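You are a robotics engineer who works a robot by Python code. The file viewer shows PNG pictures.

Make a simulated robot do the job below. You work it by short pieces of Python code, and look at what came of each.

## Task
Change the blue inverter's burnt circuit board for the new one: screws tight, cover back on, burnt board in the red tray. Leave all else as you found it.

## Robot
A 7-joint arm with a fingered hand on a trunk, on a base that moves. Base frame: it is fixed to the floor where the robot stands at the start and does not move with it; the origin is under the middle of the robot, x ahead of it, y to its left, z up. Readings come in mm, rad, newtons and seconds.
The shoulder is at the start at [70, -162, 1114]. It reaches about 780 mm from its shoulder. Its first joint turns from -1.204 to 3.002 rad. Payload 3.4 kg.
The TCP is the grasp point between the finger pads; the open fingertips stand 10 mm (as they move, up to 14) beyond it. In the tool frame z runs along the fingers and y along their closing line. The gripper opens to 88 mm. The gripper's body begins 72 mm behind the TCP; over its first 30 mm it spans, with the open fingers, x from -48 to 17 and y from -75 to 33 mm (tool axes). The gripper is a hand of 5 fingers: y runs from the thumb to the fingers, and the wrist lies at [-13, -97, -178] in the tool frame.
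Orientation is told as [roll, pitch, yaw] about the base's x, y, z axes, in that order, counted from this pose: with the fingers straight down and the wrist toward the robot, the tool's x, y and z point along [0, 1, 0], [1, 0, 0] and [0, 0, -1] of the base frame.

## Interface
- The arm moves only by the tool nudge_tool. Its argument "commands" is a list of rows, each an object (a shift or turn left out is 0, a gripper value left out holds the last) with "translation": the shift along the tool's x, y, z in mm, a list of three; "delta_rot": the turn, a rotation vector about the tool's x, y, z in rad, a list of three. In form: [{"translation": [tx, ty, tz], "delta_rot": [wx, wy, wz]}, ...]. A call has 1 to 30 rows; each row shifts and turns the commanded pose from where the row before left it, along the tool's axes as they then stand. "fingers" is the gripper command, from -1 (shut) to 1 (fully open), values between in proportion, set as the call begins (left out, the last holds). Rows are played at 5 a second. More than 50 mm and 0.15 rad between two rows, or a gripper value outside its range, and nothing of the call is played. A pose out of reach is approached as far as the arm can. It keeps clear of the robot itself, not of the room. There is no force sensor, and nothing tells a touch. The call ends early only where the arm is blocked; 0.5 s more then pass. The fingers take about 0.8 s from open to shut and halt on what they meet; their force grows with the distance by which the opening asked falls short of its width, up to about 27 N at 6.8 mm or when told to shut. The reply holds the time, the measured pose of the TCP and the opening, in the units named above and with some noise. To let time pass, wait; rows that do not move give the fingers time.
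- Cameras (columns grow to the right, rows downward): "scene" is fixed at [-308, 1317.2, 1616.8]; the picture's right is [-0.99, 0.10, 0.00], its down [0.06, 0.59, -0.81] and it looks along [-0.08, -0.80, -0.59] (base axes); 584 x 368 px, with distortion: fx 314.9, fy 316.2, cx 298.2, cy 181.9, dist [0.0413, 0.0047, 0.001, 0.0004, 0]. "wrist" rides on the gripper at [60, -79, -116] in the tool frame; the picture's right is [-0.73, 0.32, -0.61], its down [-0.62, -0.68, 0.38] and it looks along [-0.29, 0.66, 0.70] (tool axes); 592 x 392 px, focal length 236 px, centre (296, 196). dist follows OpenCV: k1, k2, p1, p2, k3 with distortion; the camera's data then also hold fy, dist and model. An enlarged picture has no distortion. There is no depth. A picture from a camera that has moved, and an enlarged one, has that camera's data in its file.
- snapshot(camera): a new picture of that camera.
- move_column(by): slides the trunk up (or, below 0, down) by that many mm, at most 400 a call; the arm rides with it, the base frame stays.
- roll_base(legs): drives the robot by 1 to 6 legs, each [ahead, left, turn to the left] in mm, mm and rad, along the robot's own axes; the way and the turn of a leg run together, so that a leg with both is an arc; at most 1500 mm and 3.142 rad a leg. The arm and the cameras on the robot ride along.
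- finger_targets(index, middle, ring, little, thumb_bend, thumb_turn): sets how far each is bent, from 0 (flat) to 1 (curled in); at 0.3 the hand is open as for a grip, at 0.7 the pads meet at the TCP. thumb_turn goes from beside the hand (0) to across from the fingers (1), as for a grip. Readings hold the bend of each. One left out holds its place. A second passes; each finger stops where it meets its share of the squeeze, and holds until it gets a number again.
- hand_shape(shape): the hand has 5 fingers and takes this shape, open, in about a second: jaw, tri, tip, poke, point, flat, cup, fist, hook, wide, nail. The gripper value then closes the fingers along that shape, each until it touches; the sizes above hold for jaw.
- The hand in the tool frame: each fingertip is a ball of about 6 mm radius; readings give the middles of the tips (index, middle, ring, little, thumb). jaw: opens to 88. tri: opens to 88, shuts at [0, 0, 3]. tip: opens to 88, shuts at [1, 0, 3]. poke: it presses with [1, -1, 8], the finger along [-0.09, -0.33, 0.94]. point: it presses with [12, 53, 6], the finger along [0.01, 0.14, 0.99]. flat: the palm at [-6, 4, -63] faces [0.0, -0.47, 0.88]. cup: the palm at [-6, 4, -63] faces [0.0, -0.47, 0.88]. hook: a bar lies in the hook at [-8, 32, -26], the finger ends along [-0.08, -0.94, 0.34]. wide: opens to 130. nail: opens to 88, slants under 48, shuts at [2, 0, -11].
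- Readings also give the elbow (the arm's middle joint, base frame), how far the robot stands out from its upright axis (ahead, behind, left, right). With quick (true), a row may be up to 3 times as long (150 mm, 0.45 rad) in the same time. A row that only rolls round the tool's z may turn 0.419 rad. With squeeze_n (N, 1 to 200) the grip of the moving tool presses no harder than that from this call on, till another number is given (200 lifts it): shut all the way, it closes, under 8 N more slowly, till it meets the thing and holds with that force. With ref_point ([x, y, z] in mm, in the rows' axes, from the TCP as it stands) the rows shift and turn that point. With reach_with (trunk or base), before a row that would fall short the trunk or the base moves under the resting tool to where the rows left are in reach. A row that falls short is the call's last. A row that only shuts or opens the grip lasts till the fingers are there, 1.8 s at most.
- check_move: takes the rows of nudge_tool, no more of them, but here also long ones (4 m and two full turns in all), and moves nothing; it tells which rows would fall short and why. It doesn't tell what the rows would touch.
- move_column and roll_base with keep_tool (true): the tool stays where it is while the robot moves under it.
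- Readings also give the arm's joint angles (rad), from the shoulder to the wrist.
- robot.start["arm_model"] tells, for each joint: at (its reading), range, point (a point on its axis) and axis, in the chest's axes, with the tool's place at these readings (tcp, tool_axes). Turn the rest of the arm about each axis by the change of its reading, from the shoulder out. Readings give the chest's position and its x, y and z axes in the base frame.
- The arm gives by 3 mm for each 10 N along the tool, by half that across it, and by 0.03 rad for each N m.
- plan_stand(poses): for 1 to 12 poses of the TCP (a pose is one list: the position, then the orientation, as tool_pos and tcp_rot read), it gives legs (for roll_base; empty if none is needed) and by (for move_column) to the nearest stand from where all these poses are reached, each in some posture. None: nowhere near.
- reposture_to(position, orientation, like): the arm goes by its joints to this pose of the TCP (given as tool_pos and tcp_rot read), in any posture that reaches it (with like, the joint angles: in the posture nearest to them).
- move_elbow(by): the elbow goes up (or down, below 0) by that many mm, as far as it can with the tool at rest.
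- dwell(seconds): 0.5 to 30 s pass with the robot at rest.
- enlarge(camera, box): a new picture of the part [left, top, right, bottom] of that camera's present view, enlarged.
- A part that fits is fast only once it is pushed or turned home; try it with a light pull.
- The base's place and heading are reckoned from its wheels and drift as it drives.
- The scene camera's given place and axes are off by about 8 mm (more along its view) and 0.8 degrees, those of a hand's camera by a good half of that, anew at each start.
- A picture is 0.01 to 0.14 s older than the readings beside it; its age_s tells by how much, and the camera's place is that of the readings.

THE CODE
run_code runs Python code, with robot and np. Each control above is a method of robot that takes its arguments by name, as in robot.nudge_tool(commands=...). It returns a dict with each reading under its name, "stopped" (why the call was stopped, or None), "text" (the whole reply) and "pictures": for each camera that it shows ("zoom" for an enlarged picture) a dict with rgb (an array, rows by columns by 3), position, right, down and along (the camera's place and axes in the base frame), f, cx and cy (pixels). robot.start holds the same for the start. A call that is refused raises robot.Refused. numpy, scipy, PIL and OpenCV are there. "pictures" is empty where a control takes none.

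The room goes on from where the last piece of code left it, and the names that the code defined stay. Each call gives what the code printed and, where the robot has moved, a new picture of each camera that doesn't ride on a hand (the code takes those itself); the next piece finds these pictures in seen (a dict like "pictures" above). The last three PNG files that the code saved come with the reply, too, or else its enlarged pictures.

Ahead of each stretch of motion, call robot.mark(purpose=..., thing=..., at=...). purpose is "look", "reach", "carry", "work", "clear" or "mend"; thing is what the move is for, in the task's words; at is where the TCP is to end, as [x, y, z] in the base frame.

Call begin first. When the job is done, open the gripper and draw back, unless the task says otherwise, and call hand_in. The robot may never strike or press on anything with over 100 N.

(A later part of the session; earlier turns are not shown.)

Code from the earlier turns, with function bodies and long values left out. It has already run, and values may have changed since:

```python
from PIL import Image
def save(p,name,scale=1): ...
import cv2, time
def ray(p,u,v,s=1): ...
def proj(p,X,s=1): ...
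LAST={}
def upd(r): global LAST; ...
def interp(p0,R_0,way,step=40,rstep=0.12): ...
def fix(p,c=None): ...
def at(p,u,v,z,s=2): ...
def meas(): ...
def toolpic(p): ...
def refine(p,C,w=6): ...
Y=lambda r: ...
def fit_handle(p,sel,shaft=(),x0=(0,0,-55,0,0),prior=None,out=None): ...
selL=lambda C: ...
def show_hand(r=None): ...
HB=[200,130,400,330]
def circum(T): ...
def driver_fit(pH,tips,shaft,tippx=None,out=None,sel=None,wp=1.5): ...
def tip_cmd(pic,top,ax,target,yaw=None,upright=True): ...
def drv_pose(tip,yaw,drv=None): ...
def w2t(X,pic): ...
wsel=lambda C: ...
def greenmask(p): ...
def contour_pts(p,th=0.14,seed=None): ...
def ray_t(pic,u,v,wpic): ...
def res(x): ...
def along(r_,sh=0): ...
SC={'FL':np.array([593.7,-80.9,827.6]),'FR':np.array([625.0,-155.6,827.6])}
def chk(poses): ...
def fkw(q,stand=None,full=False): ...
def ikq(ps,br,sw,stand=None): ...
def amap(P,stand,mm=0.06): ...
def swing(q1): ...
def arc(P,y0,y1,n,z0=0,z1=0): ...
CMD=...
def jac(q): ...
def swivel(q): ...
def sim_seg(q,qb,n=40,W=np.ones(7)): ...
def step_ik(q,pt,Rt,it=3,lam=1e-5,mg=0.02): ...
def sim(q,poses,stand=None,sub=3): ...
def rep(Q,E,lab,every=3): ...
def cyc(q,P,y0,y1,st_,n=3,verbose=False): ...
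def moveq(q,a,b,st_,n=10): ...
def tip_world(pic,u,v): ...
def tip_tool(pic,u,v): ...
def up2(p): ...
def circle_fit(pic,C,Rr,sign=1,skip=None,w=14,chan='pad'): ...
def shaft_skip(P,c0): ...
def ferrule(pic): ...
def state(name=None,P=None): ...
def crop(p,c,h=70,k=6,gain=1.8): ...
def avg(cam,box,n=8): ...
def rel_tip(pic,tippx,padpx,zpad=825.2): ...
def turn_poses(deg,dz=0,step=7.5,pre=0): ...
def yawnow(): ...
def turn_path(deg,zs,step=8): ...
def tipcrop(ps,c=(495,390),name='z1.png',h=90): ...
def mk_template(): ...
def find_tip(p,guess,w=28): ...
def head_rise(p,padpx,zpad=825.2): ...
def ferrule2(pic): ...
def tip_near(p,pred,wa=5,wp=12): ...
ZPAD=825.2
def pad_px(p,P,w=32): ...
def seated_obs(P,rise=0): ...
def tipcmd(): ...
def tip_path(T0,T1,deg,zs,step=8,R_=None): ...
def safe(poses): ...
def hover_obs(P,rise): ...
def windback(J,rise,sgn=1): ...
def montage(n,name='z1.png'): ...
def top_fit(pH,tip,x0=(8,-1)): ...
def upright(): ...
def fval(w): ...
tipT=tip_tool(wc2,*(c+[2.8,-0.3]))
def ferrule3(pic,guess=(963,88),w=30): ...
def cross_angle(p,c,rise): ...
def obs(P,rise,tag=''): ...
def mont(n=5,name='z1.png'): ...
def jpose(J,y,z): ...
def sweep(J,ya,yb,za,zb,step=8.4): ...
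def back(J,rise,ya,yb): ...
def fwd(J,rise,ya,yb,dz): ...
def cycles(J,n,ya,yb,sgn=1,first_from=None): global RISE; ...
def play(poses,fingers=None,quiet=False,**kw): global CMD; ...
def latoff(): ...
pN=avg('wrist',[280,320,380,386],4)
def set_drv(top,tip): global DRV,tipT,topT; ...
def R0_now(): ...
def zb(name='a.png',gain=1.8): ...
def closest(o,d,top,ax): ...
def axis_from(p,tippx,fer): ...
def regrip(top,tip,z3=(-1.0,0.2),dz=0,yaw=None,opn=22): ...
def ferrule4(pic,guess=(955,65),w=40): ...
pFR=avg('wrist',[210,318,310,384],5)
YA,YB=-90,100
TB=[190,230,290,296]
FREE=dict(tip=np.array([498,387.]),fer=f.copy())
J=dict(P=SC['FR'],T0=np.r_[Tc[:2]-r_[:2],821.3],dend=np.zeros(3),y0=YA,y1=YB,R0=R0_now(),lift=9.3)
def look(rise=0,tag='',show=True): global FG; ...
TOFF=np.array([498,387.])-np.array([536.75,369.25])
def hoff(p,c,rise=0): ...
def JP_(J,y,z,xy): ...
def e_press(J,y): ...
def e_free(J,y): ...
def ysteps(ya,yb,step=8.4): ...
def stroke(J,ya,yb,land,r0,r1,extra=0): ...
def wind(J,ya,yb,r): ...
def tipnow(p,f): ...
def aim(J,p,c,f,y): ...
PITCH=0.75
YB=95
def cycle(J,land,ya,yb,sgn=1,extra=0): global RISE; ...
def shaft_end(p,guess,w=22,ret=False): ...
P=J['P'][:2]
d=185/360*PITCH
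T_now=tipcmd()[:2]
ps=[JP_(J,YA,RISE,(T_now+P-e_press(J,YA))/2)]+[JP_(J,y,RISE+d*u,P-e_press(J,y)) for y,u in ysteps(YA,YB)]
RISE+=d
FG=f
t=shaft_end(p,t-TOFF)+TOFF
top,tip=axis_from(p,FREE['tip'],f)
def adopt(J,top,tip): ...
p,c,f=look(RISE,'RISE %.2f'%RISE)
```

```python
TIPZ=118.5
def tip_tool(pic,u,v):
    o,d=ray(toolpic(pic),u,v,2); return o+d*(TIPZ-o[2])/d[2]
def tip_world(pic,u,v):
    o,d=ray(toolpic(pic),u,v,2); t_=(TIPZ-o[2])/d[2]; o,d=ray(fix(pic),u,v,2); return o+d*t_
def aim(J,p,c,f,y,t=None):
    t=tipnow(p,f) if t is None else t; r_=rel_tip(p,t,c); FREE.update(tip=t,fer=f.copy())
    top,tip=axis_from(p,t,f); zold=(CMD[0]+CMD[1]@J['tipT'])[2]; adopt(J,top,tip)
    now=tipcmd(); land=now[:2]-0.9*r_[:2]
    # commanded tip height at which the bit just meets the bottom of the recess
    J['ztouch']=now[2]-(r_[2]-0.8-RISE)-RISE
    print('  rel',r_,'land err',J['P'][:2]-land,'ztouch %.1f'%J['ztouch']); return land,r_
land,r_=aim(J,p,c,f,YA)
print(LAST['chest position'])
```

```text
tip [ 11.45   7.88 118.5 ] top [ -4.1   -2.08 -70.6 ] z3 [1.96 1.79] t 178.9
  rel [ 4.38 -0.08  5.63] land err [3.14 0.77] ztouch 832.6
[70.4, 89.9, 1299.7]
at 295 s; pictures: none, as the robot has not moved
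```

```python
J['zp']=824.0; J['lift']=13.5; J['ef']=np.array([[2.8,0.7],[2.8,0.2],[3.5,0],[3.5,0]]); J['ep']=np.array([[2.8,-0.5],[3.2,-1.0],[4.5,1.5],[4.5,1.8]])
def seat(J,ya,land,r0,extra=0):
    P=J['P'][:2]; Tp=P-e_press(J,ya); L=J['lift']
    return [JP_(J,ya,r0+L+0.3,land),JP_(J,ya,r0+L-4.5,land),JP_(J,ya,r0+L*0.35,(land+Tp)/2),JP_(J,ya,r0-extra,Tp)]
def turn(J,ya,yb,r0,r1,extra=0):
    return [JP_(J,y,r0+(r1-r0)*u-extra,J['P'][:2]-e_press(J,y)) for y,u in ysteps(ya,yb)]
ps=seat(J,YA,land,RISE); safe(ps); play(ps)
r=upd(robot.finger_targets(middle=0.645,thumb_bend=0.67)); show_hand()
p,c,f=look(RISE,'seated'); t=tipnow(p,f); print(t-c); axis_from(p,t,f)
d=185/360*PITCH
if np.linalg.norm(t-c-[6,-3])<28:
    ps=turn(J,YA,YB,RISE,RISE+d); safe(ps); play(ps); RISE+=d; show_hand()
    p=avg('wrist',TB,2); f=ferrule4(p,guess=FG,w=25); print(' end fer',f,'err',(meas()[0]+meas()[1]@J['tipT'])[:2]-J['P'][:2]); save(p,'a.png',2)
mont(2)
```

```text
t 296.3 errz -1.0 bend [0.6, 0.61, 0.7, 0.7, 0.67, 1.0] tips [[9.3, 14.1, 5.1], [-10.1, 14.7, 3.6], [-22.9, 6.1, 0.2], [-35.4, 8.2, -10.3], [-0.3, -13.0, 3.1]] w 13.8
 seated yaw -90 pad [350.17 215.9 ] fer [967.    24.75] rise 0.75 cross 89 [[9.3, 14.1], [-10.1, 14.7], [-0.3, -13.0]]
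[ 7.58 -0.4 ]
tip [ 11.43  10.49 118.5 ] top [ -4.2   -1.11 -70.5 ] z3 [1.88 3.4 ] t 179.9
 t 302.4 errz -0.3 bend [0.59, 0.62, 0.7, 0.7, 0.67, 1.0] tips [[9.3, 14.1, 5.1], [-10.1, 14.7, 3.6], [-22.9, 6.1, 0.2], [-35.4, 8.2, -10.3], [1.4, -13.3, 4.1]] w 13.5
 end fer [958.    1.5] err [ 1.74 -1.43]
at 302 s; pictures: scene, a.png, z1.png
```

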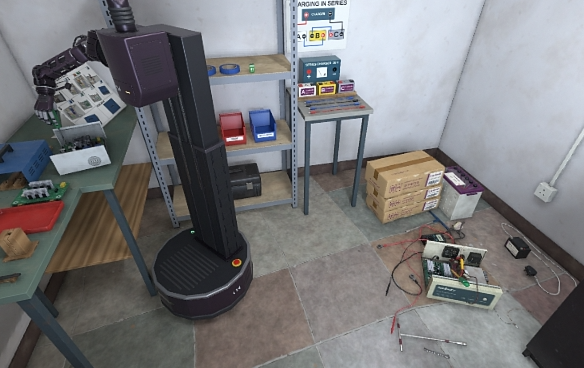

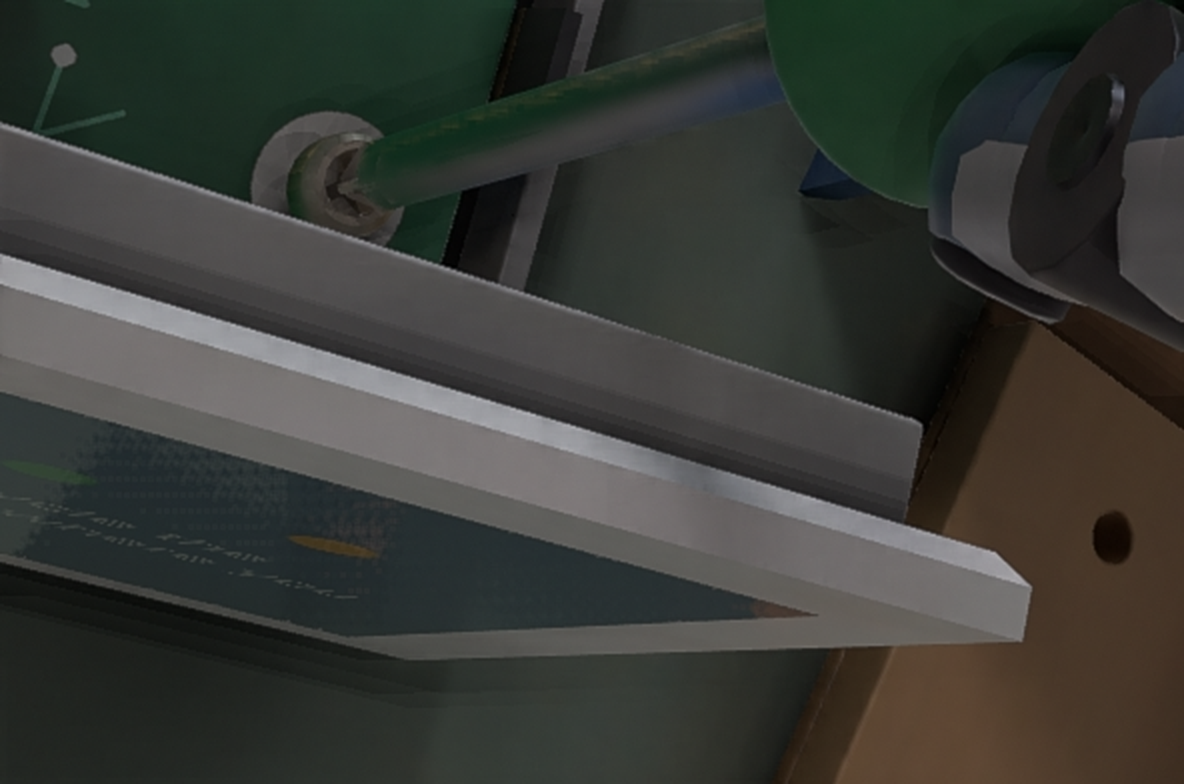

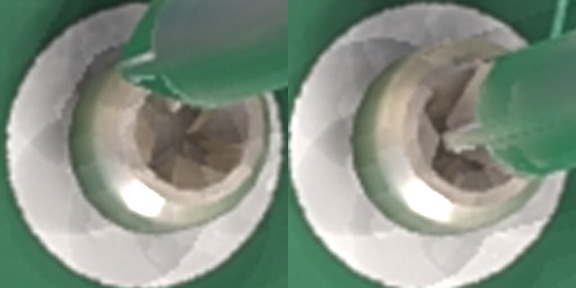

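```python
TB=[186,224,286,290]; sh=np.array([4,6])*11.84
FG=f+sh; p=avg('wrist',TB,2); f=ferrule4(p,guess=FG,w=15); FG=f; FREE.update(tip=np.array([338,188.])+sh,fer=f.copy()); top,tip=axis_from(p,FREE['tip'],f); adopt(J,top,tip)
YA=-94
wind(J,95,YA,RISE); CS=[]; p,c,f=look(RISE,'RISE %.2f'%RISE); land,r_=aim(J,p,c,f,YA); save(p,'a.png',2); show_hand(); print(LAST['joint angles'])
u,v=(c+.5)/11.84+TB[:2]; ZB=[int(u-20),int(v-13),int(u+20),int(v+13)]; zb('b.png');
```

```text
tip [ 14.22  11.5  118.5 ] top [ -4.69  -0.   -70.21] z3 [2.65 4.46] t 180.2
 t 308.6 errz -9.0 RISE 1.67 yaw -94 pad [353.36 266.49] fer [1015.61   46.79] rise 1.35 cross 52 [[13.2, 14.0], [-10.2, 15.2], [-0.2, -11.2]]
tip [ 16.68  15.23 118.5 ] top [ -6.93   0.67 -69.46] z3 [2.17 6.28] t 181.6
  rel [ 1.54 -4.32  4.56] land err [2.02 0.69] ztouch 834.9
 bend [0.55, 0.62, 0.7, 0.7, 0.68, 1.0] tips [[13.2, 14.0, 6.2], [-10.2, 15.2, 4.5], [-22.9, 6.1, 0.2], [-35.4, 8.2, -10.3], [-0.2, -11.2, 4.0]] w 14.2
[-0.312, 1.754, -0.555, 1.609, 1.421, -1.211, 2.534]
at 309 s; pictures: scene, a.png, b.png
```

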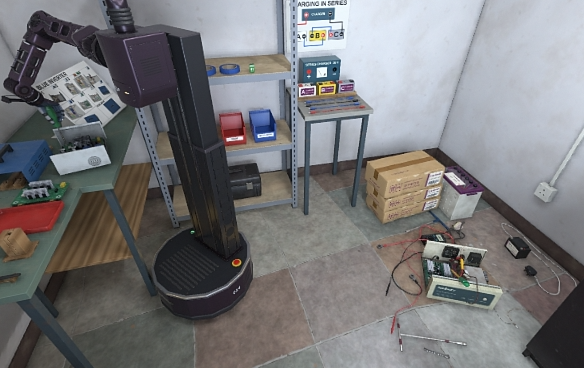

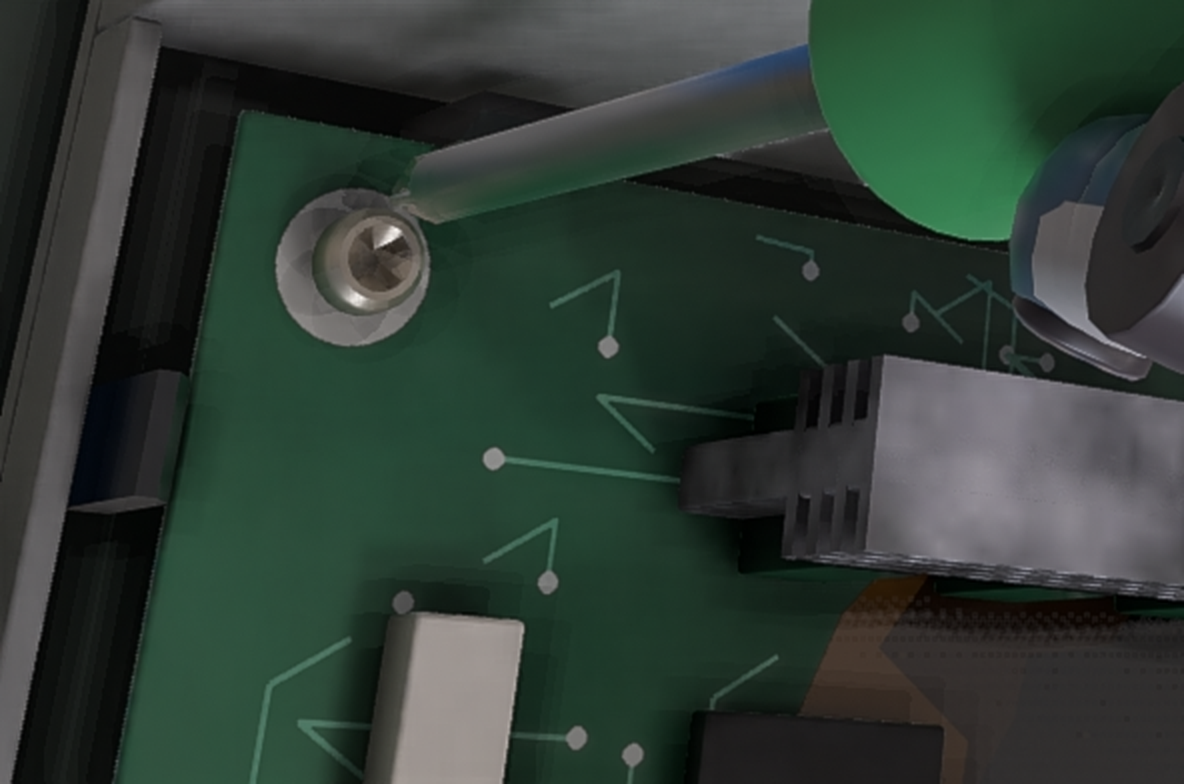

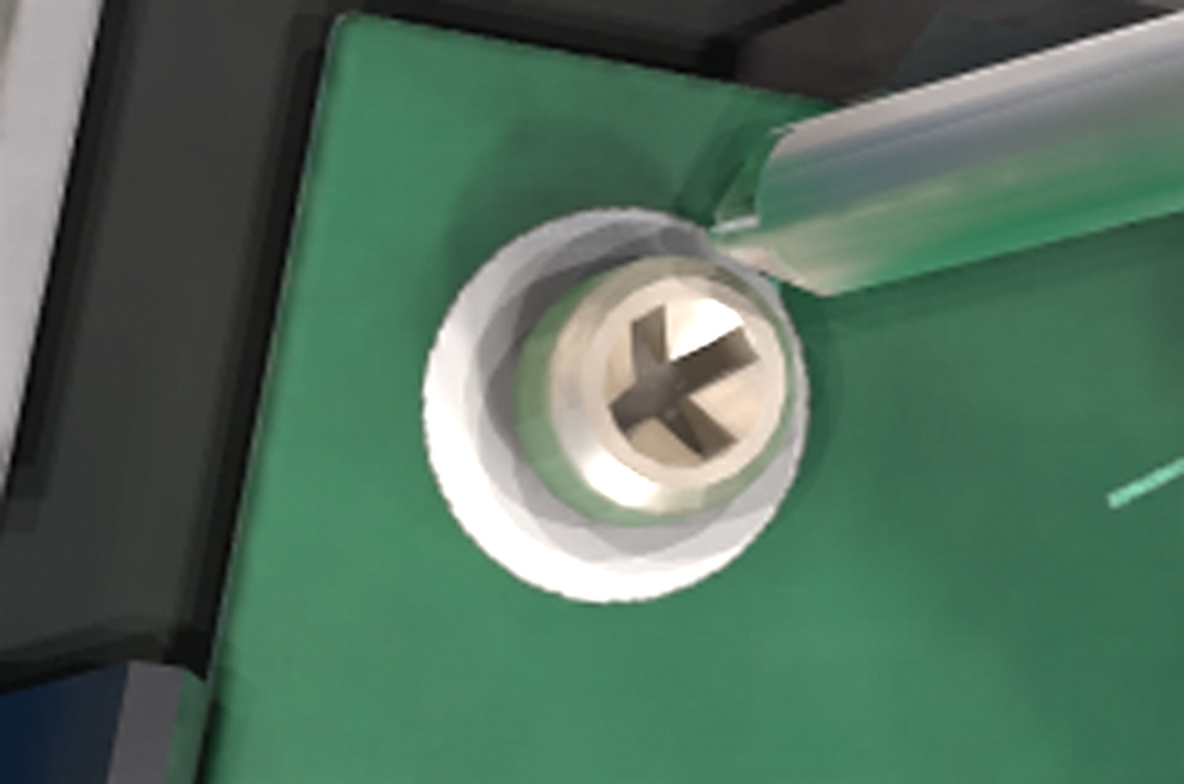

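```python
J['zp']=825.6; Tn=tipcmd(); print(Tn)
z0=Tn[2]-J['zp']; land=Tn[:2]-r_[:2]*0.95; Tp=land+[0,0.8]
robot.mark(purpose='mend',thing='green screwdriver',at=[float(x) for x in JP_(J,YA,RISE+2,Tp)[0]])
ps=[JP_(J,YA,z0+3.5,Tn[:2]),JP_(J,YA,z0+3,land)]; safe(ps); play(ps)
p,c,f=look(RISE); t=tipnow(p,f); print(t,rel_tip(p,t,c)); axis_from(p,t,f); Image.fromarray(crop(p,c,h=100,k=7)).save('a.png'); show_hand()
```

```text
[ 623.11 -159.79  838.7 ]
 t 309.4 errz -6.9  yaw -94 pad [347.42 233.21] fer [1002.61   35.54] rise 1.20 cross 53 [[13.2, 14.0], [-10.2, 15.2], [-0.2, -11.2]]
[362.96 211.14] [2.54 0.38 8.93]
tip [ 18.21  13.88 118.5 ] top [ -6.15   2.09 -69.56] z3 [3.25 6.64] t 181.2
 bend [0.55, 0.62, 0.7, 0.7, 0.68, 1.0] tips [[13.2, 14.0, 6.2], [-10.2, 15.2, 4.5], [-22.9, 6.1, 0.2], [-35.4, 8.2, -10.3], [-0.2, -11.2, 4.0]] w 14.2
at 309 s; pictures: scene, a.png
```

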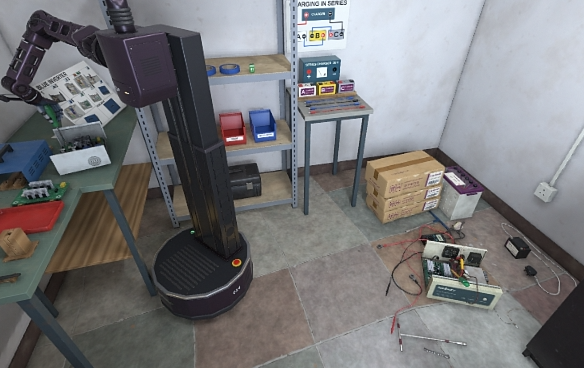

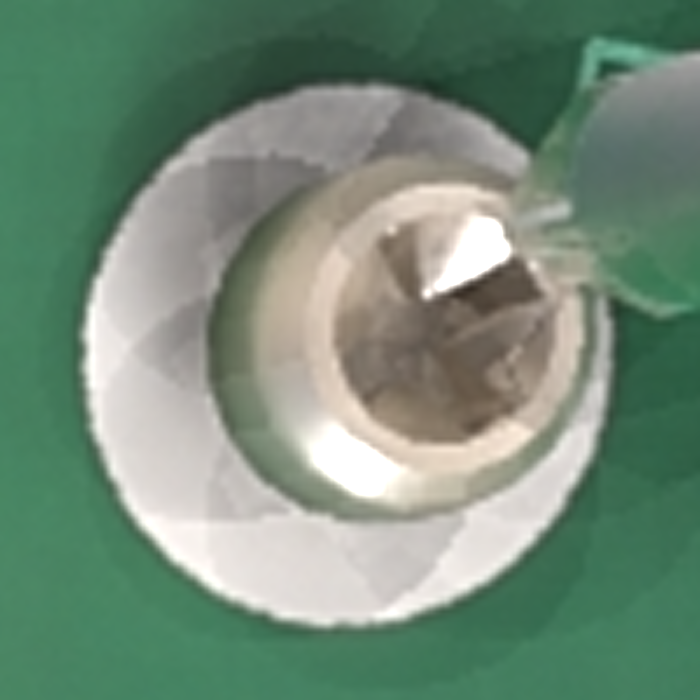

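```python
t=np.array([392.5,198]); r_=rel_tip(p,t,c); print(r_); top,tip=axis_from(p,t,f); FREE.update(tip=t,fer=f.copy())
Tn=tipcmd(); land=Tn[:2]-r_[:2]; Tp=land+[0,0.5]; z0=Tn[2]-J['zp']; zt=z0-(r_[2]-0.8-1.3); print(z0,zt)
ps=[JP_(J,YA,z0-2,land),JP_(J,YA,zt,land),JP_(J,YA,zt-4,Tp),JP_(J,YA,zt-7,Tp)]; safe(ps); play(ps)
p,c,f=look(RISE); Image.fromarray(crop(p,c,h=100,k=7)).save('a.png'); show_hand()
```

```text
[ 0.89 -2.02  8.9 ]
tip [ 16.71  16.38 118.5 ] top [ -4.65  -0.4  -69.55] z3 [3.59 6.08] t 181.2
16.10025407998785 9.295888377236999
 t 310.7 errz -2.5  yaw -94 pad [387.66 222.63] fer [1009.61   54.29] rise 1.20 cross 54 [[13.0, 14.2], [-9.2, 13.5], [-0.8, -13.0]]
 bend [0.56, 0.64, 0.7, 0.7, 0.65, 1.0] tips [[13.0, 14.2, 6.5], [-9.2, 13.5, 3.3], [-22.9, 6.1, 0.2], [-35.4, 8.2, -10.3], [-0.8, -13.0, 2.3]] w 14.8
at 311 s; pictures: scene, a.png
```

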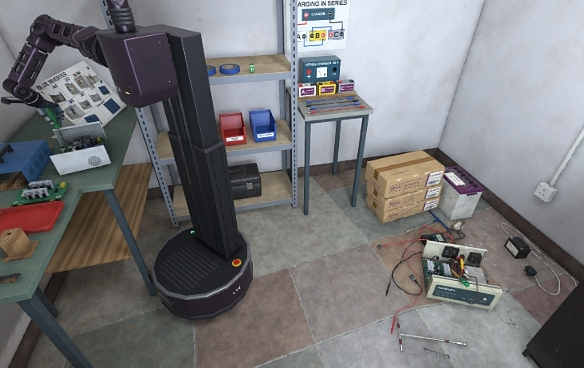

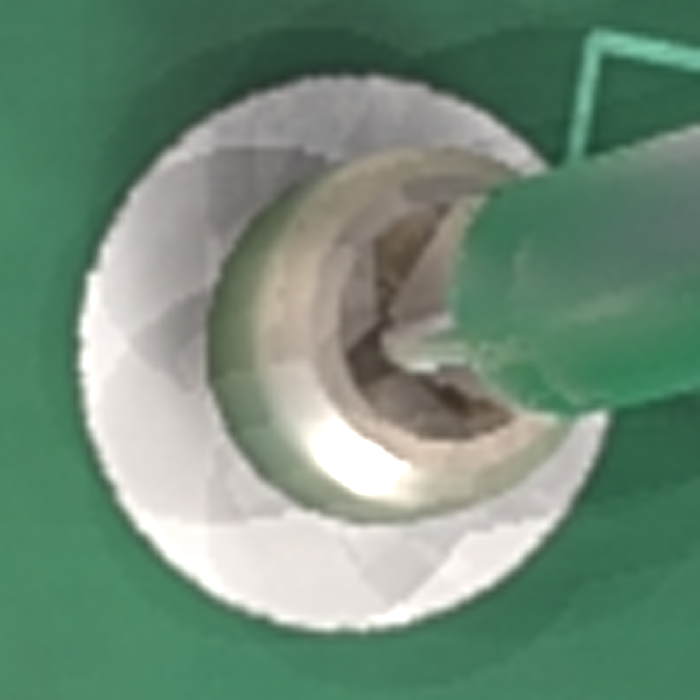

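```python
top,tip=axis_from(p,c+[9,-2],f)
T=CMD[0]+CMD[1]@tip
z3=(-1.2,0.3); ax=np.array([z3[0]-top[0],z3[1]-top[1],3-top[2]]); ax/=np.linalg.norm(ax)
set_drv(top,top+190*ax); Pn=drv_pose(T,-88); print(tipT,Pn[0]-CMD[0])
p0=(CMD[0].copy(),CMD[1].copy())
play([p0,p0]+interp(*p0,[Pn],step=5,rstep=0.05),fingers=fval(26),squeeze_n=12); show_hand()
TB=[190,230,290,296]
p=avg('wrist',TB,4); save(p,'a.png',2); print(proj(toolpic(p),tipT,2))
```

```text
tip [ 15.28  14.91 118.5 ] top [ -5.17  -0.64 -69.75] z3 [2.73 5.37] t 181.0
[  5.18   1.8  119.95] [ 1.32 -5.41 -0.27]
 t 313.4 errz -3.0 bend [0.58, 0.58, 0.59, 0.58, 0.59, 1.0] tips [[5.1, 18.5, 3.9], [-8.5, 18.9, 2.9], [-22.9, 19.1, 0.1], [-34.8, 20.6, -9.8], [-0.1, -19.2, 2.9]] w 23.6
[356.15 342.61]
at 313 s; pictures: scene, a.png
```

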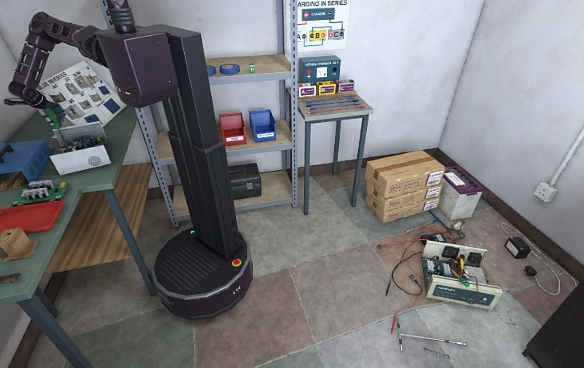

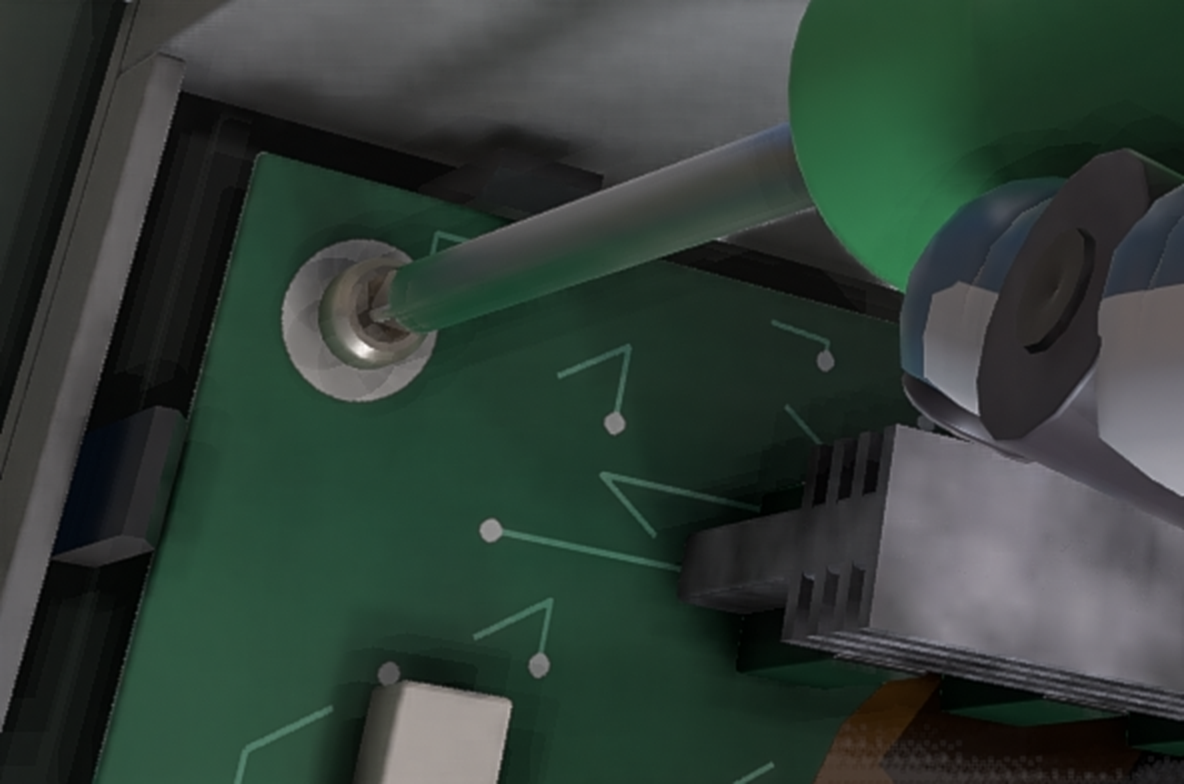

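```python
FG=np.array([984,95.]); p,c,f=look(RISE); top,tip=axis_from(p,c+[9,-2],f)
pH=avg('wrist',HB,4); save(pH,'c.png',2); top_fit(pH,tip,x0=top[:2])
print(np.degrees(meas()[1]@(tip-top)/190))
```

```text
yaw -88 pad [361.32 319.65] fer [982.75 101.25] rise 1.20 cross 55 [[5.1, 18.5], [-8.5, 18.9], [-0.1, -19.2]]
tip [  5.62   3.73 118.5 ] top [ -4.68  -2.14 -71.13] z3 [-0.65  0.15] t 178.6
top [ -5.41   1.94 -71.17] at z3 [-1.09  2.64] tip [  5.62   3.73 118.5 ] tilt [3.32 0.54] res 0.12
[  0.8   -0.82 -57.28]
at 313 s; pictures: c.png
```

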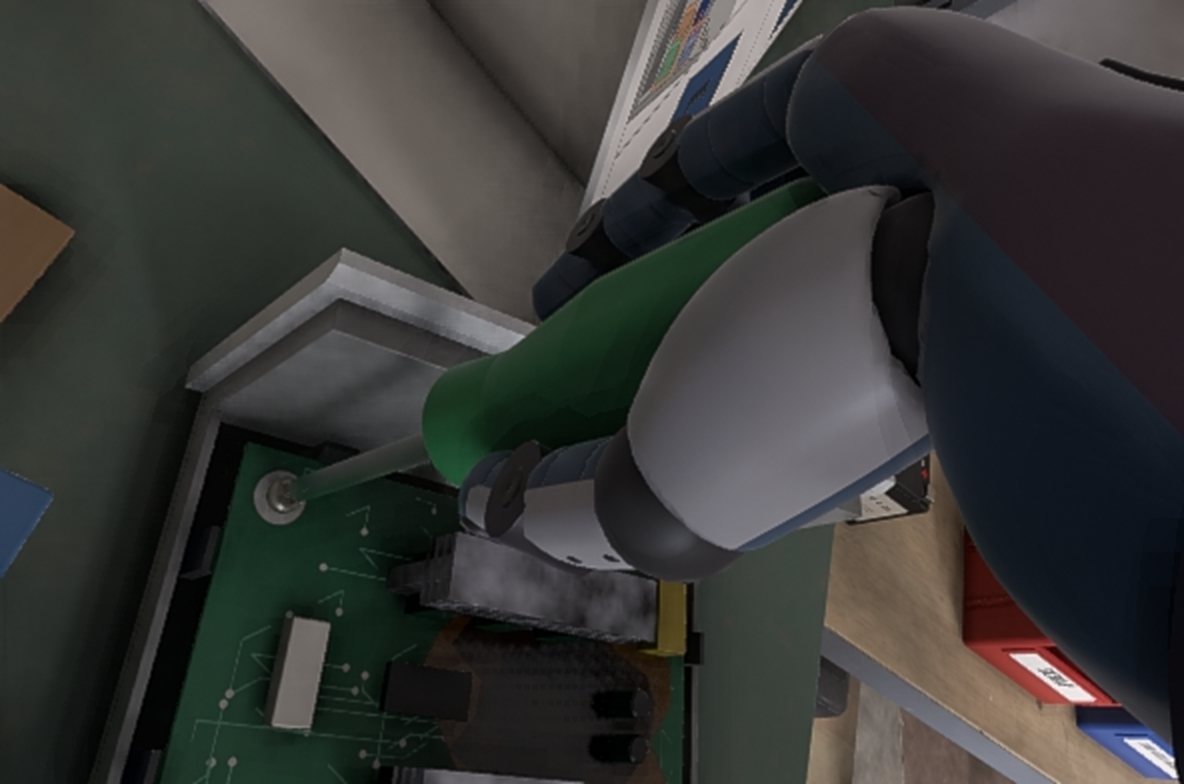

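```python
play([(CMD[0].copy(),CMD[1].copy())],fingers=fval(8),squeeze_n=12); show_hand()
p,c,f=look(RISE); top,tip=axis_from(p,c+[9,-2],f); adopt(J,top,tip); FREE.update(tip=c+[9,-2],fer=f.copy())
print(tipcmd(),meas()[0]+meas()[1]@tipT)
RISE=1.3; YA=-88; YB=70
robot.mark(purpose='work',thing='far right screw',at=[float(x) for x in JP_(J,YB,RISE,J['P'][:2])[0]])
J['zp']=tipcmd()[2]-RISE-2.5; print(J['zp'])
P=J['P'][:2]; d=(YB-YA)/360*PITCH
ps=[JP_(J,YA,RISE,(tipcmd()[:2]+P-e_press(J,YA))/2)]+turn(J,YA,YB,RISE,RISE+d); safe(ps); play(ps); RISE+=d; show_hand()
p,c,f=look(RISE,'end'); axis_from(p,c+[9,-2],f); print('err',(meas()[0]+meas()[1]@J['tipT'])[:2]-J['P'][:2]); mont(2)
```

```text
t 314.7 errz -3.0 bend [0.65, 0.65, 0.7, 0.69, 0.61, 1.0] tips [[5.5, 11.8, 3.2], [-9.1, 11.2, 3.5], [-23.7, 7.5, -1.0], [-36.3, 9.5, -9.8], [1.1, -16.6, 2.3]] w 14.8
  yaw -88 pad [370.27 319.82] fer [991.25 101.75] rise 1.20 cross 55 [[5.5, 11.8], [-9.1, 11.2], [1.1, -16.6]]
tip [  4.95   4.15 118.5 ] top [ -5.06  -1.89 -71.14] z3 [-1.15  0.47] t 179.0
[ 619.32 -155.13  829.46] [ 624.1  -154.44  826.45]
825.6608543907595
 t 319.5 errz -0.8 bend [0.66, 0.66, 0.7, 0.69, 0.61, 1.0] tips [[5.3, 10.5, 3.7], [-9.1, 10.6, 2.3], [-23.7, 7.5, -1.0], [-36.3, 9.5, -9.8], [1.1, -16.6, 2.3]] w 14.2
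 end yaw 70 pad [365.3  309.41] fer [992.5   94.75] rise 1.35 cross 33 [[5.3, 10.5], [-9.1, 10.6], [1.1, -16.6]]
tip [  5.81   4.65 118.5 ] top [ -5.69  -1.43 -71.05] z3 [-1.2   0.95] t 179.2
err [-0.93  0.81]
at 320 s; pictures: scene, z1.png
```

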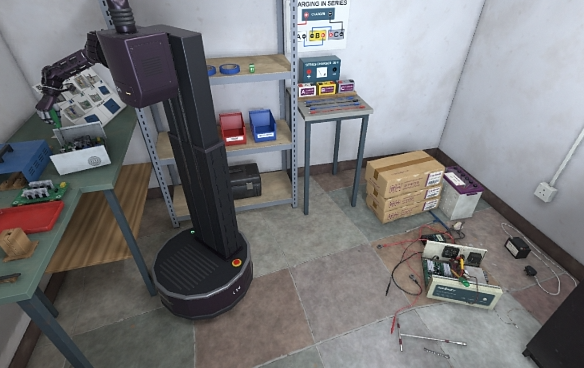

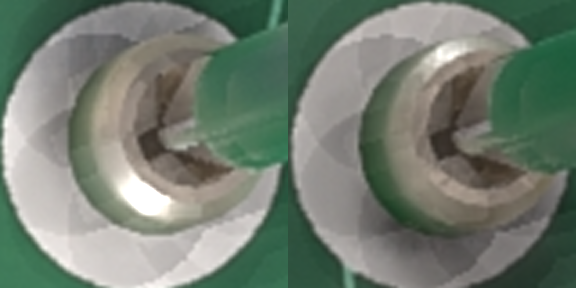

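```python
ps=turn(J,70,92,RISE,RISE+0.05); safe(ps); play(ps); RISE+=0.05; YB=92
J['lift']=13.5
wind(J,YB,YA,RISE); CS=[]; p,c,f=look(RISE,'RISE %.2f'%RISE)
def tipnow(p,f):
    g=FREE['tip']+np.array([1.15,1.45])*(f-FREE['fer']); return shaft_end(p,g-TOFF,w=7)+TOFF
land,r_=aim(J,p,c,f,YA); show_hand()
def cropt(p,c,t):
    im=crop(p,c,h=100,k=7); x,y=((np.array(t)-(np.floor(c)-100)+.5)*3.5).astype(int); cv2.circle(im,(int(x),int(y)),5,(255,0,0),1); return im
Image.fromarray(cropt(p,c,FREE['tip'])).save('a.png')
```

```text
t 320.5 errz -1.2 t 326.3 errz -8.9 RISE 1.68 yaw -88 pad [334.47 338.68] fer [1009.25  101.25] rise 1.85 cross 58 [[5.3, 10.5], [-9.6, 11.1], [-1.0, -14.6]]
tip [  4.02   4.8  118.5 ] top [ -6.29  -0.91 -71.13] z3 [-2.26  1.33] t 179.7
  rel [-1.51 -2.18  6.62] land err [ 2.34 -0.6 ] ztouch 835.1
 bend [0.66, 0.65, 0.7, 0.69, 0.62, 1.0] tips [[5.3, 10.5, 3.7], [-9.6, 11.1, 2.7], [-23.7, 7.5, -1.0], [-36.3, 9.5, -9.8], [-1.0, -14.6, 1.8]] w 13.8
at 326 s; pictures: scene, a.png
```

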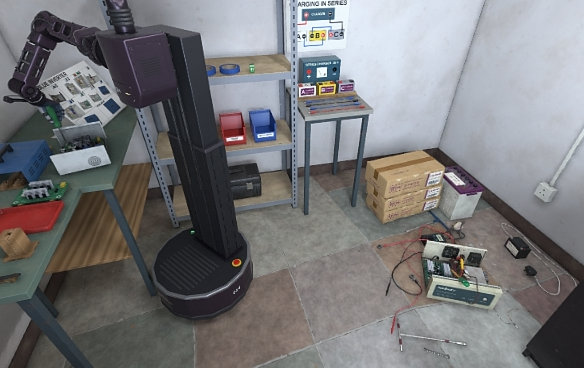

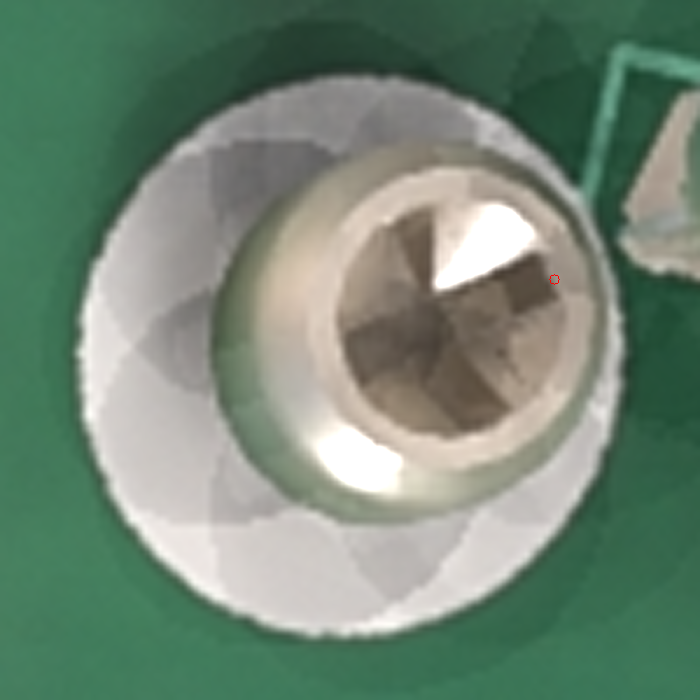

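```python
def tipfind(p,f,guess,w=32):
    a=cv2.GaussianBlur(up2(p),(0,0),0.9); a=np.sqrt(np.maximum(a,0))*12
    u=f-np.array(guess,float); u=u/np.linalg.norm(u); v=np.array([-u[1],u[0]])
    Ls=np.arange(42,170,4.); Rr=33.3+(Ls-40)*0.034
    segs=[(u*Ls[:,None]-v*Rr[:,None],np.tile(v,(len(Ls),1))),(u*Ls[:,None]+v*Rr[:,None],np.tile(v,(len(Ls),1)))]
    for sg in (-1,1):
        A=u*0+v*sg*4; B=u*35+v*sg*33.3; k=np.linspace(0.08,0.95,14)[:,None]; d=(B-A)/np.linalg.norm(B-A); segs.append((A+(B-A)*k,np.tile([-d[1],d[0]],(14,1))))
    def score(O):
        s=0
        for P,N in segs:
            X=(O[:,None,:]+P[None]).astype(np.float32); N=N.astype(np.float32); g=lambda Y: cv2.remap(a,Y[...,0],Y[...,1],cv2.INTER_LINEAR)
            T_=np.c_[-N[:,1],N[:,0]].astype(np.float32)
            e=np.linalg.norm(g(X+1.6*N)-g(X-1.6*N),axis=2)-0.7*np.linalg.norm(g(X+1.6*T_)-g(X-1.6*T_),axis=2)
            s=s+np.log(np.sqrt(np.clip(e,0,25)).mean(1)+0.3)
        return s
    g_=np.arange(-w,w+1,1.); O=np.array(guess,float)+np.array([(x,y) for x in g_ for y in g_]); S=score(O); o=O[S.argmax()]
    second=S[np.linalg.norm(O-o,axis=1)>9].max()
    return o,S.max()-second
def tipnow(p,f):
    t,m=tipfind(p,f,FREE['tip']+1.5*(f-FREE['fer'])); print(' tip',t,'margin %.2f'%m,end=''); FREE['m']=m; return t
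FREE.update(tip=np.array([379.3,317.8]),fer=np.array([991.25,101.75]))
land,r_=aim(J,p,c,f,YA); Image.fromarray(cropt(p,c,FREE['tip'])).save('a.png')
```

```text
tip [409.3  308.05] margin 0.80tip [  3.16   6.32 118.5 ] top [ -5.44  -2.41 -71.1 ] z3 [-2.08  1.  ] t 179.7
  rel [-2.32 -3.73  6.6 ] land err [ 2.43 -0.45] ztouch 835.1
at 326 s; pictures: a.png
```

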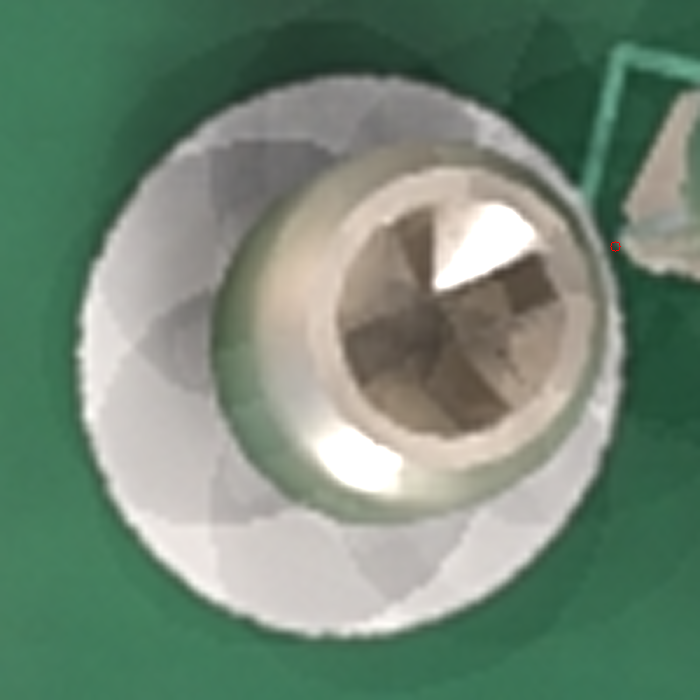

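```python
PITCH=1.1; RISE=1.8; J['zp']=825.6
J['ef']=np.array([[2.4,0.0],[2.8,0.0],[3.5,0],[3.5,0]]); J['ep']=np.array([[2.6,-0.8],[3.2,-1.0],[4.2,1.5],[4.2,1.8]])
def seat(J,ya,land,r0,extra=0):
    P=J['P'][:2]; Tp=land+e_free(J,ya)-e_press(J,ya); Tp=(Tp+P-e_press(J,ya))/2; L=J['lift']; Tn=tipcmd(); z0=Tn[2]-J['zp']
    return [JP_(J,ya,z0+1.0,land*0.8+Tn[:2]*0.2),JP_(J,ya,z0,land),JP_(J,ya,r0+L-4.5,land),JP_(J,ya,r0+L*0.35,(land+Tp)/2),JP_(J,ya,r0-extra,Tp)]
def cycle(J,land,ya,yb,sgn=1,extra=0,back=True,ya2=None):
    global RISE,FG
    d=abs(yb-ya)/360*PITCH*sgn
    ps=seat(J,ya,land,RISE,extra)+turn(J,ya,yb,RISE,RISE+d,extra); safe(ps); play(ps); RISE+=d
    p=avg('wrist',TB,2); f=ferrule4(p,guess=FG,w=25); print(' end fer',f,'err',(meas()[0]+meas()[1]@J['tipT'])[:2]-J['P'][:2]); CS.append(crop(p,FREE['tip']+1.5*(f-FREE['fer'])-[8,-5],h=80,k=3.6))
    if not back: return None,None
    ya2=ya if ya2 is None else ya2
    wind(J,yb,ya2,RISE); p,c,f=look(RISE,'RISE %.2f'%RISE); out=aim(J,p,c,f,ya2); CS[-1]=cv2.resize(cropt(p,c,FREE['tip']),(288,288),interpolation=cv2.INTER_AREA)
    return out
robot.mark(purpose='work',thing='far right screw',at=[float(x) for x in JP_(J,YB,RISE,J['P'][:2])[0]])
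CS=[]; land,r_=cycle(J,land,YA,YB); mont(2)
```

```text
t 332.4 errz -2.4 end fer [1012.25   92.5 ] err [-0.61  0.62]
 t 337.9 errz -10.3 RISE 2.35 yaw -88 pad [375.8  331.94] fer [1015.75  107.5 ] rise 2.10 cross 13 [[5.1, 10.8], [-9.0, 11.3], [1.1, -14.6]]
 tip [418.05 311.43] margin 0.07tip [  2.34   6.51 118.5 ] top [ -5.79  -2.74 -71.1 ] z3 [-2.61  0.87] t 179.9
  rel [-0.36 -1.27  7.09] land err [ 2.91 -0.92] ztouch 835.2
at 338 s; pictures: scene, z1.png
```

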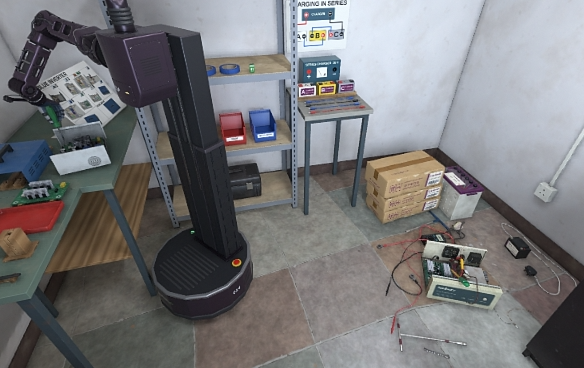

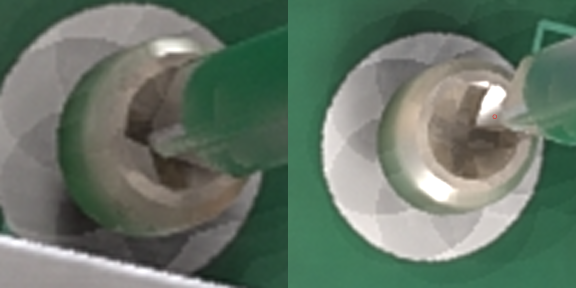

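```python
RISE=2.15; PITCH=0.8
CS=[]; 
d=160/360*PITCH
ps=seat(J,YA,land,RISE,1.0); ps.append(ps[-1]); ps+=[JP_(J,y,RISE+d*u-1.0-2.0*u,J['P'][:2]-e_press(J,y)) for y,u in ysteps(YA,72)]; safe(ps); play(ps); RISE+=d
p,c,f=look(RISE,'end'); print(tipnow(p,f)-c); axis_from(p,c+[11,-3],f); print('err',(meas()[0]+meas()[1]@J['tipT'])-np.r_[J['P'][:2],826+RISE],LAST['joint angles']); mont(2); show_hand()
```

```text
t 343.7 errz 1.2 end yaw 72 pad [393.78 304.53] fer [1012.    93.5] rise 1.90 cross 8 [[5.2, 8.8], [-9.0, 11.3], [3.3, -13.9]]
 tip [383.43 307.43] margin 0.33[-10.35   2.9 ]
tip [  3.81   6.57 118.5 ] top [ -5.97  -1.51 -71.08] z3 [-2.15  1.65] t 180.0
err [ 0.37  1.82 -2.1 ] [1.934, 2.059, -2.302, 1.321, -0.965, 0.922, 1.642]
 bend [0.69, 0.67, 0.7, 0.69, 0.62, 1.0] tips [[5.2, 8.8, 2.2], [-9.0, 11.3, 1.9], [-23.7, 7.5, -1.0], [-36.3, 9.5, -9.8], [3.3, -13.9, 0.7]] w 14.3
at 344 s; pictures: scene, z1.png
```

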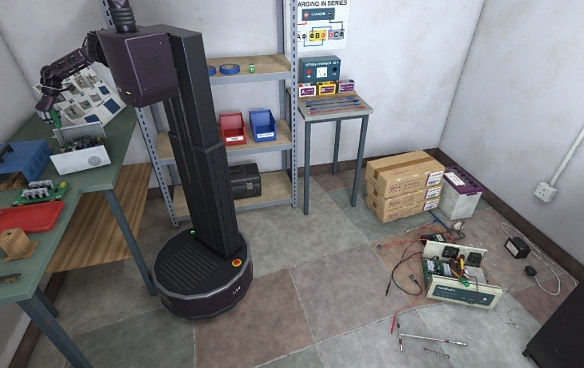

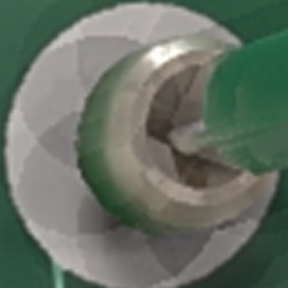

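```python
P=J['P'][:2]; ps=[JP_(J,72,RISE+4,P-e_press(J,72)),JP_(J,72,RISE+10,P-e_free(J,72)),JP_(J,72,RISE+16,P-e_free(J,72))]; safe(ps); play(ps)
p,c,f=look(RISE,'lifted'); land,r_=aim(J,p,c,f,72)
u,v=(c+.5)/11.84+TB[:2]; ZB=[int(u-20),int(v-13),int(u+20),int(v+13)]; pz=zb('b.png')
u,v=proj(fix(avg('wrist',[0,0,592,392],1)),np.r_[SC['FL'][:2],828]); print(u,v); pFL=avg('wrist',[int(u-50),int(v-33),int(u+50),int(v+33)],6); save(pFL,'a.png',2)
```

```text
t 345.4 errz -8.7 lifted yaw 72 pad [364.81 290.78] fer [1017.     99.75] rise 1.95 cross 86 [[5.0, 10.1], [-10.7, 10.9], [2.8, -13.9]]
 tip [423.93 301.8 ] margin 0.99tip [  2.34   7.5  118.5 ] top [ -5.5   -2.71 -71.06] z3 [-2.44  1.28] t 180.1
  rel [ 1.84 -1.93 10.11] land err [ 4.81 -2.68] ztouch 834.7
213.79118354042907 183.53128635846485
at 345 s; pictures: scene, b.png, a.png
```

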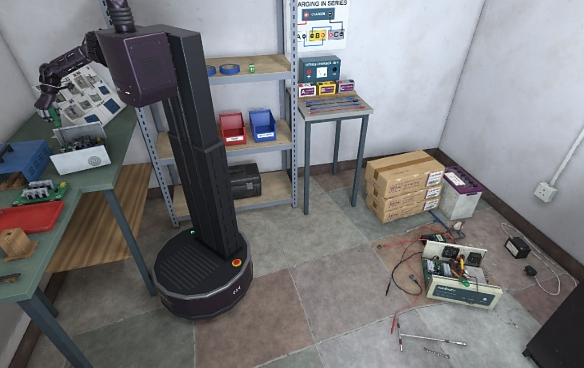

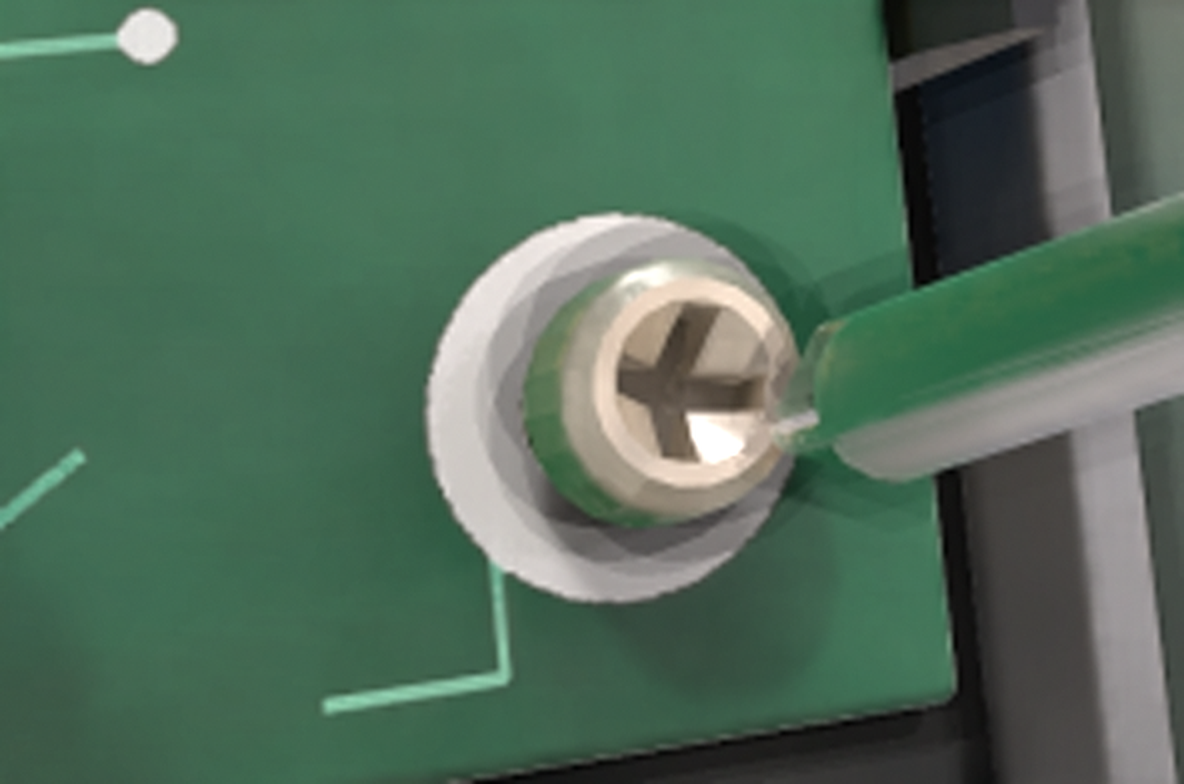

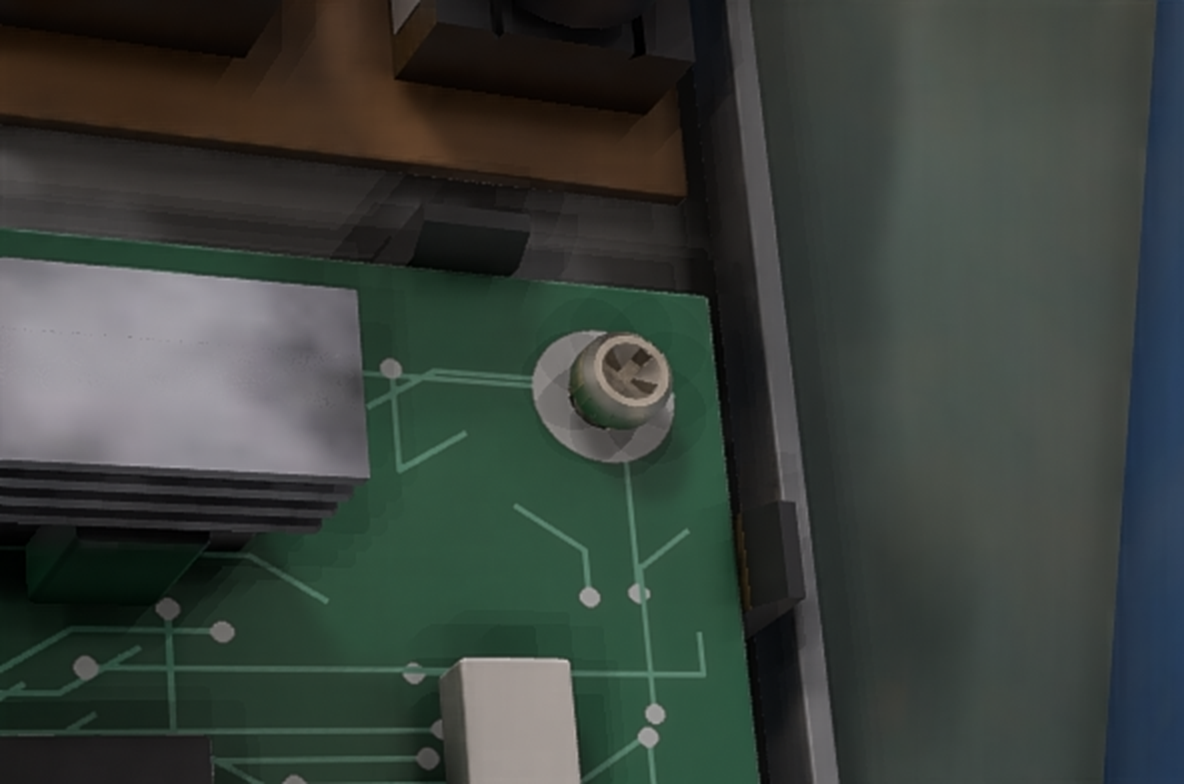

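```python
def ringfit(p,P,z0,w=20):
    c,s_,sc=circle_fit(p,np.r_[P[:2],ZPAD],7.0,w=40*p['f']/1397 if False else 40)
    C=at(p,*c,ZPAD)
    best=None
    c2,s2,sc2=circle_fit(p,np.r_[C[:2],z0],2.95,sign=-1,w=12,chan='grey')
    o,d=ray(fix(p),*c2,2); tt=((C-o)[:2]@d[:2])/(d[:2]@d[:2]); X=o+d*tt
    print('pad',c,s_,'ring',c2,s2,'top z-ZPAD %.2f'%(X[2]-ZPAD),'side',(X-C)[:2]); return X
ringfit(pFL,SC['FL'],832); ringfit(p,SC['FR'],831.5); ringfit(pFR,SC['FR'],829.3); ringfit(pN,SC['NL'],829.3)
for px in [(617,380),(762,395),(702,305),(683,460)]: print(at(pz,*px,831.5))
a=at(pz,762,395,831.5)-at(pz,617,380,831.5); b=at(pz,702,305,831.5)-at(pz,683,460,831.5); print(np.degrees(np.arctan2(a[1],a[0])),np.degrees(np.arctan2(b[1],b[0])))
```

```text
pad [604.74 394.55] 0.995 ring [630.43 370.14] 0.995 top z-ZPAD 6.58 side [-0.01  0.01]
pad [364.81 290.53] 0.985 ring [394.35 279.94] 0.955 top z-ZPAD 6.58 side [-0.  0.]
pad [461.8  289.11] 0.99 ring [482.22 292.  ] 0.955 top z-ZPAD 3.73 side [0.   0.01]
pad [551.02 369.33] 0.995 ring [575.07 371.43] 0.97 top z-ZPAD 3.79 side [-0.01  0.01]
[ 622.12 -154.14  831.5 ]
[ 627.41 -153.18  831.5 ]
[ 624.36 -150.77  831.5 ]
[ 625.25 -156.14  831.5 ]
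10.3250417608086 99.47858255887462
at 345 s; pictures: none, as the robot has not moved
```

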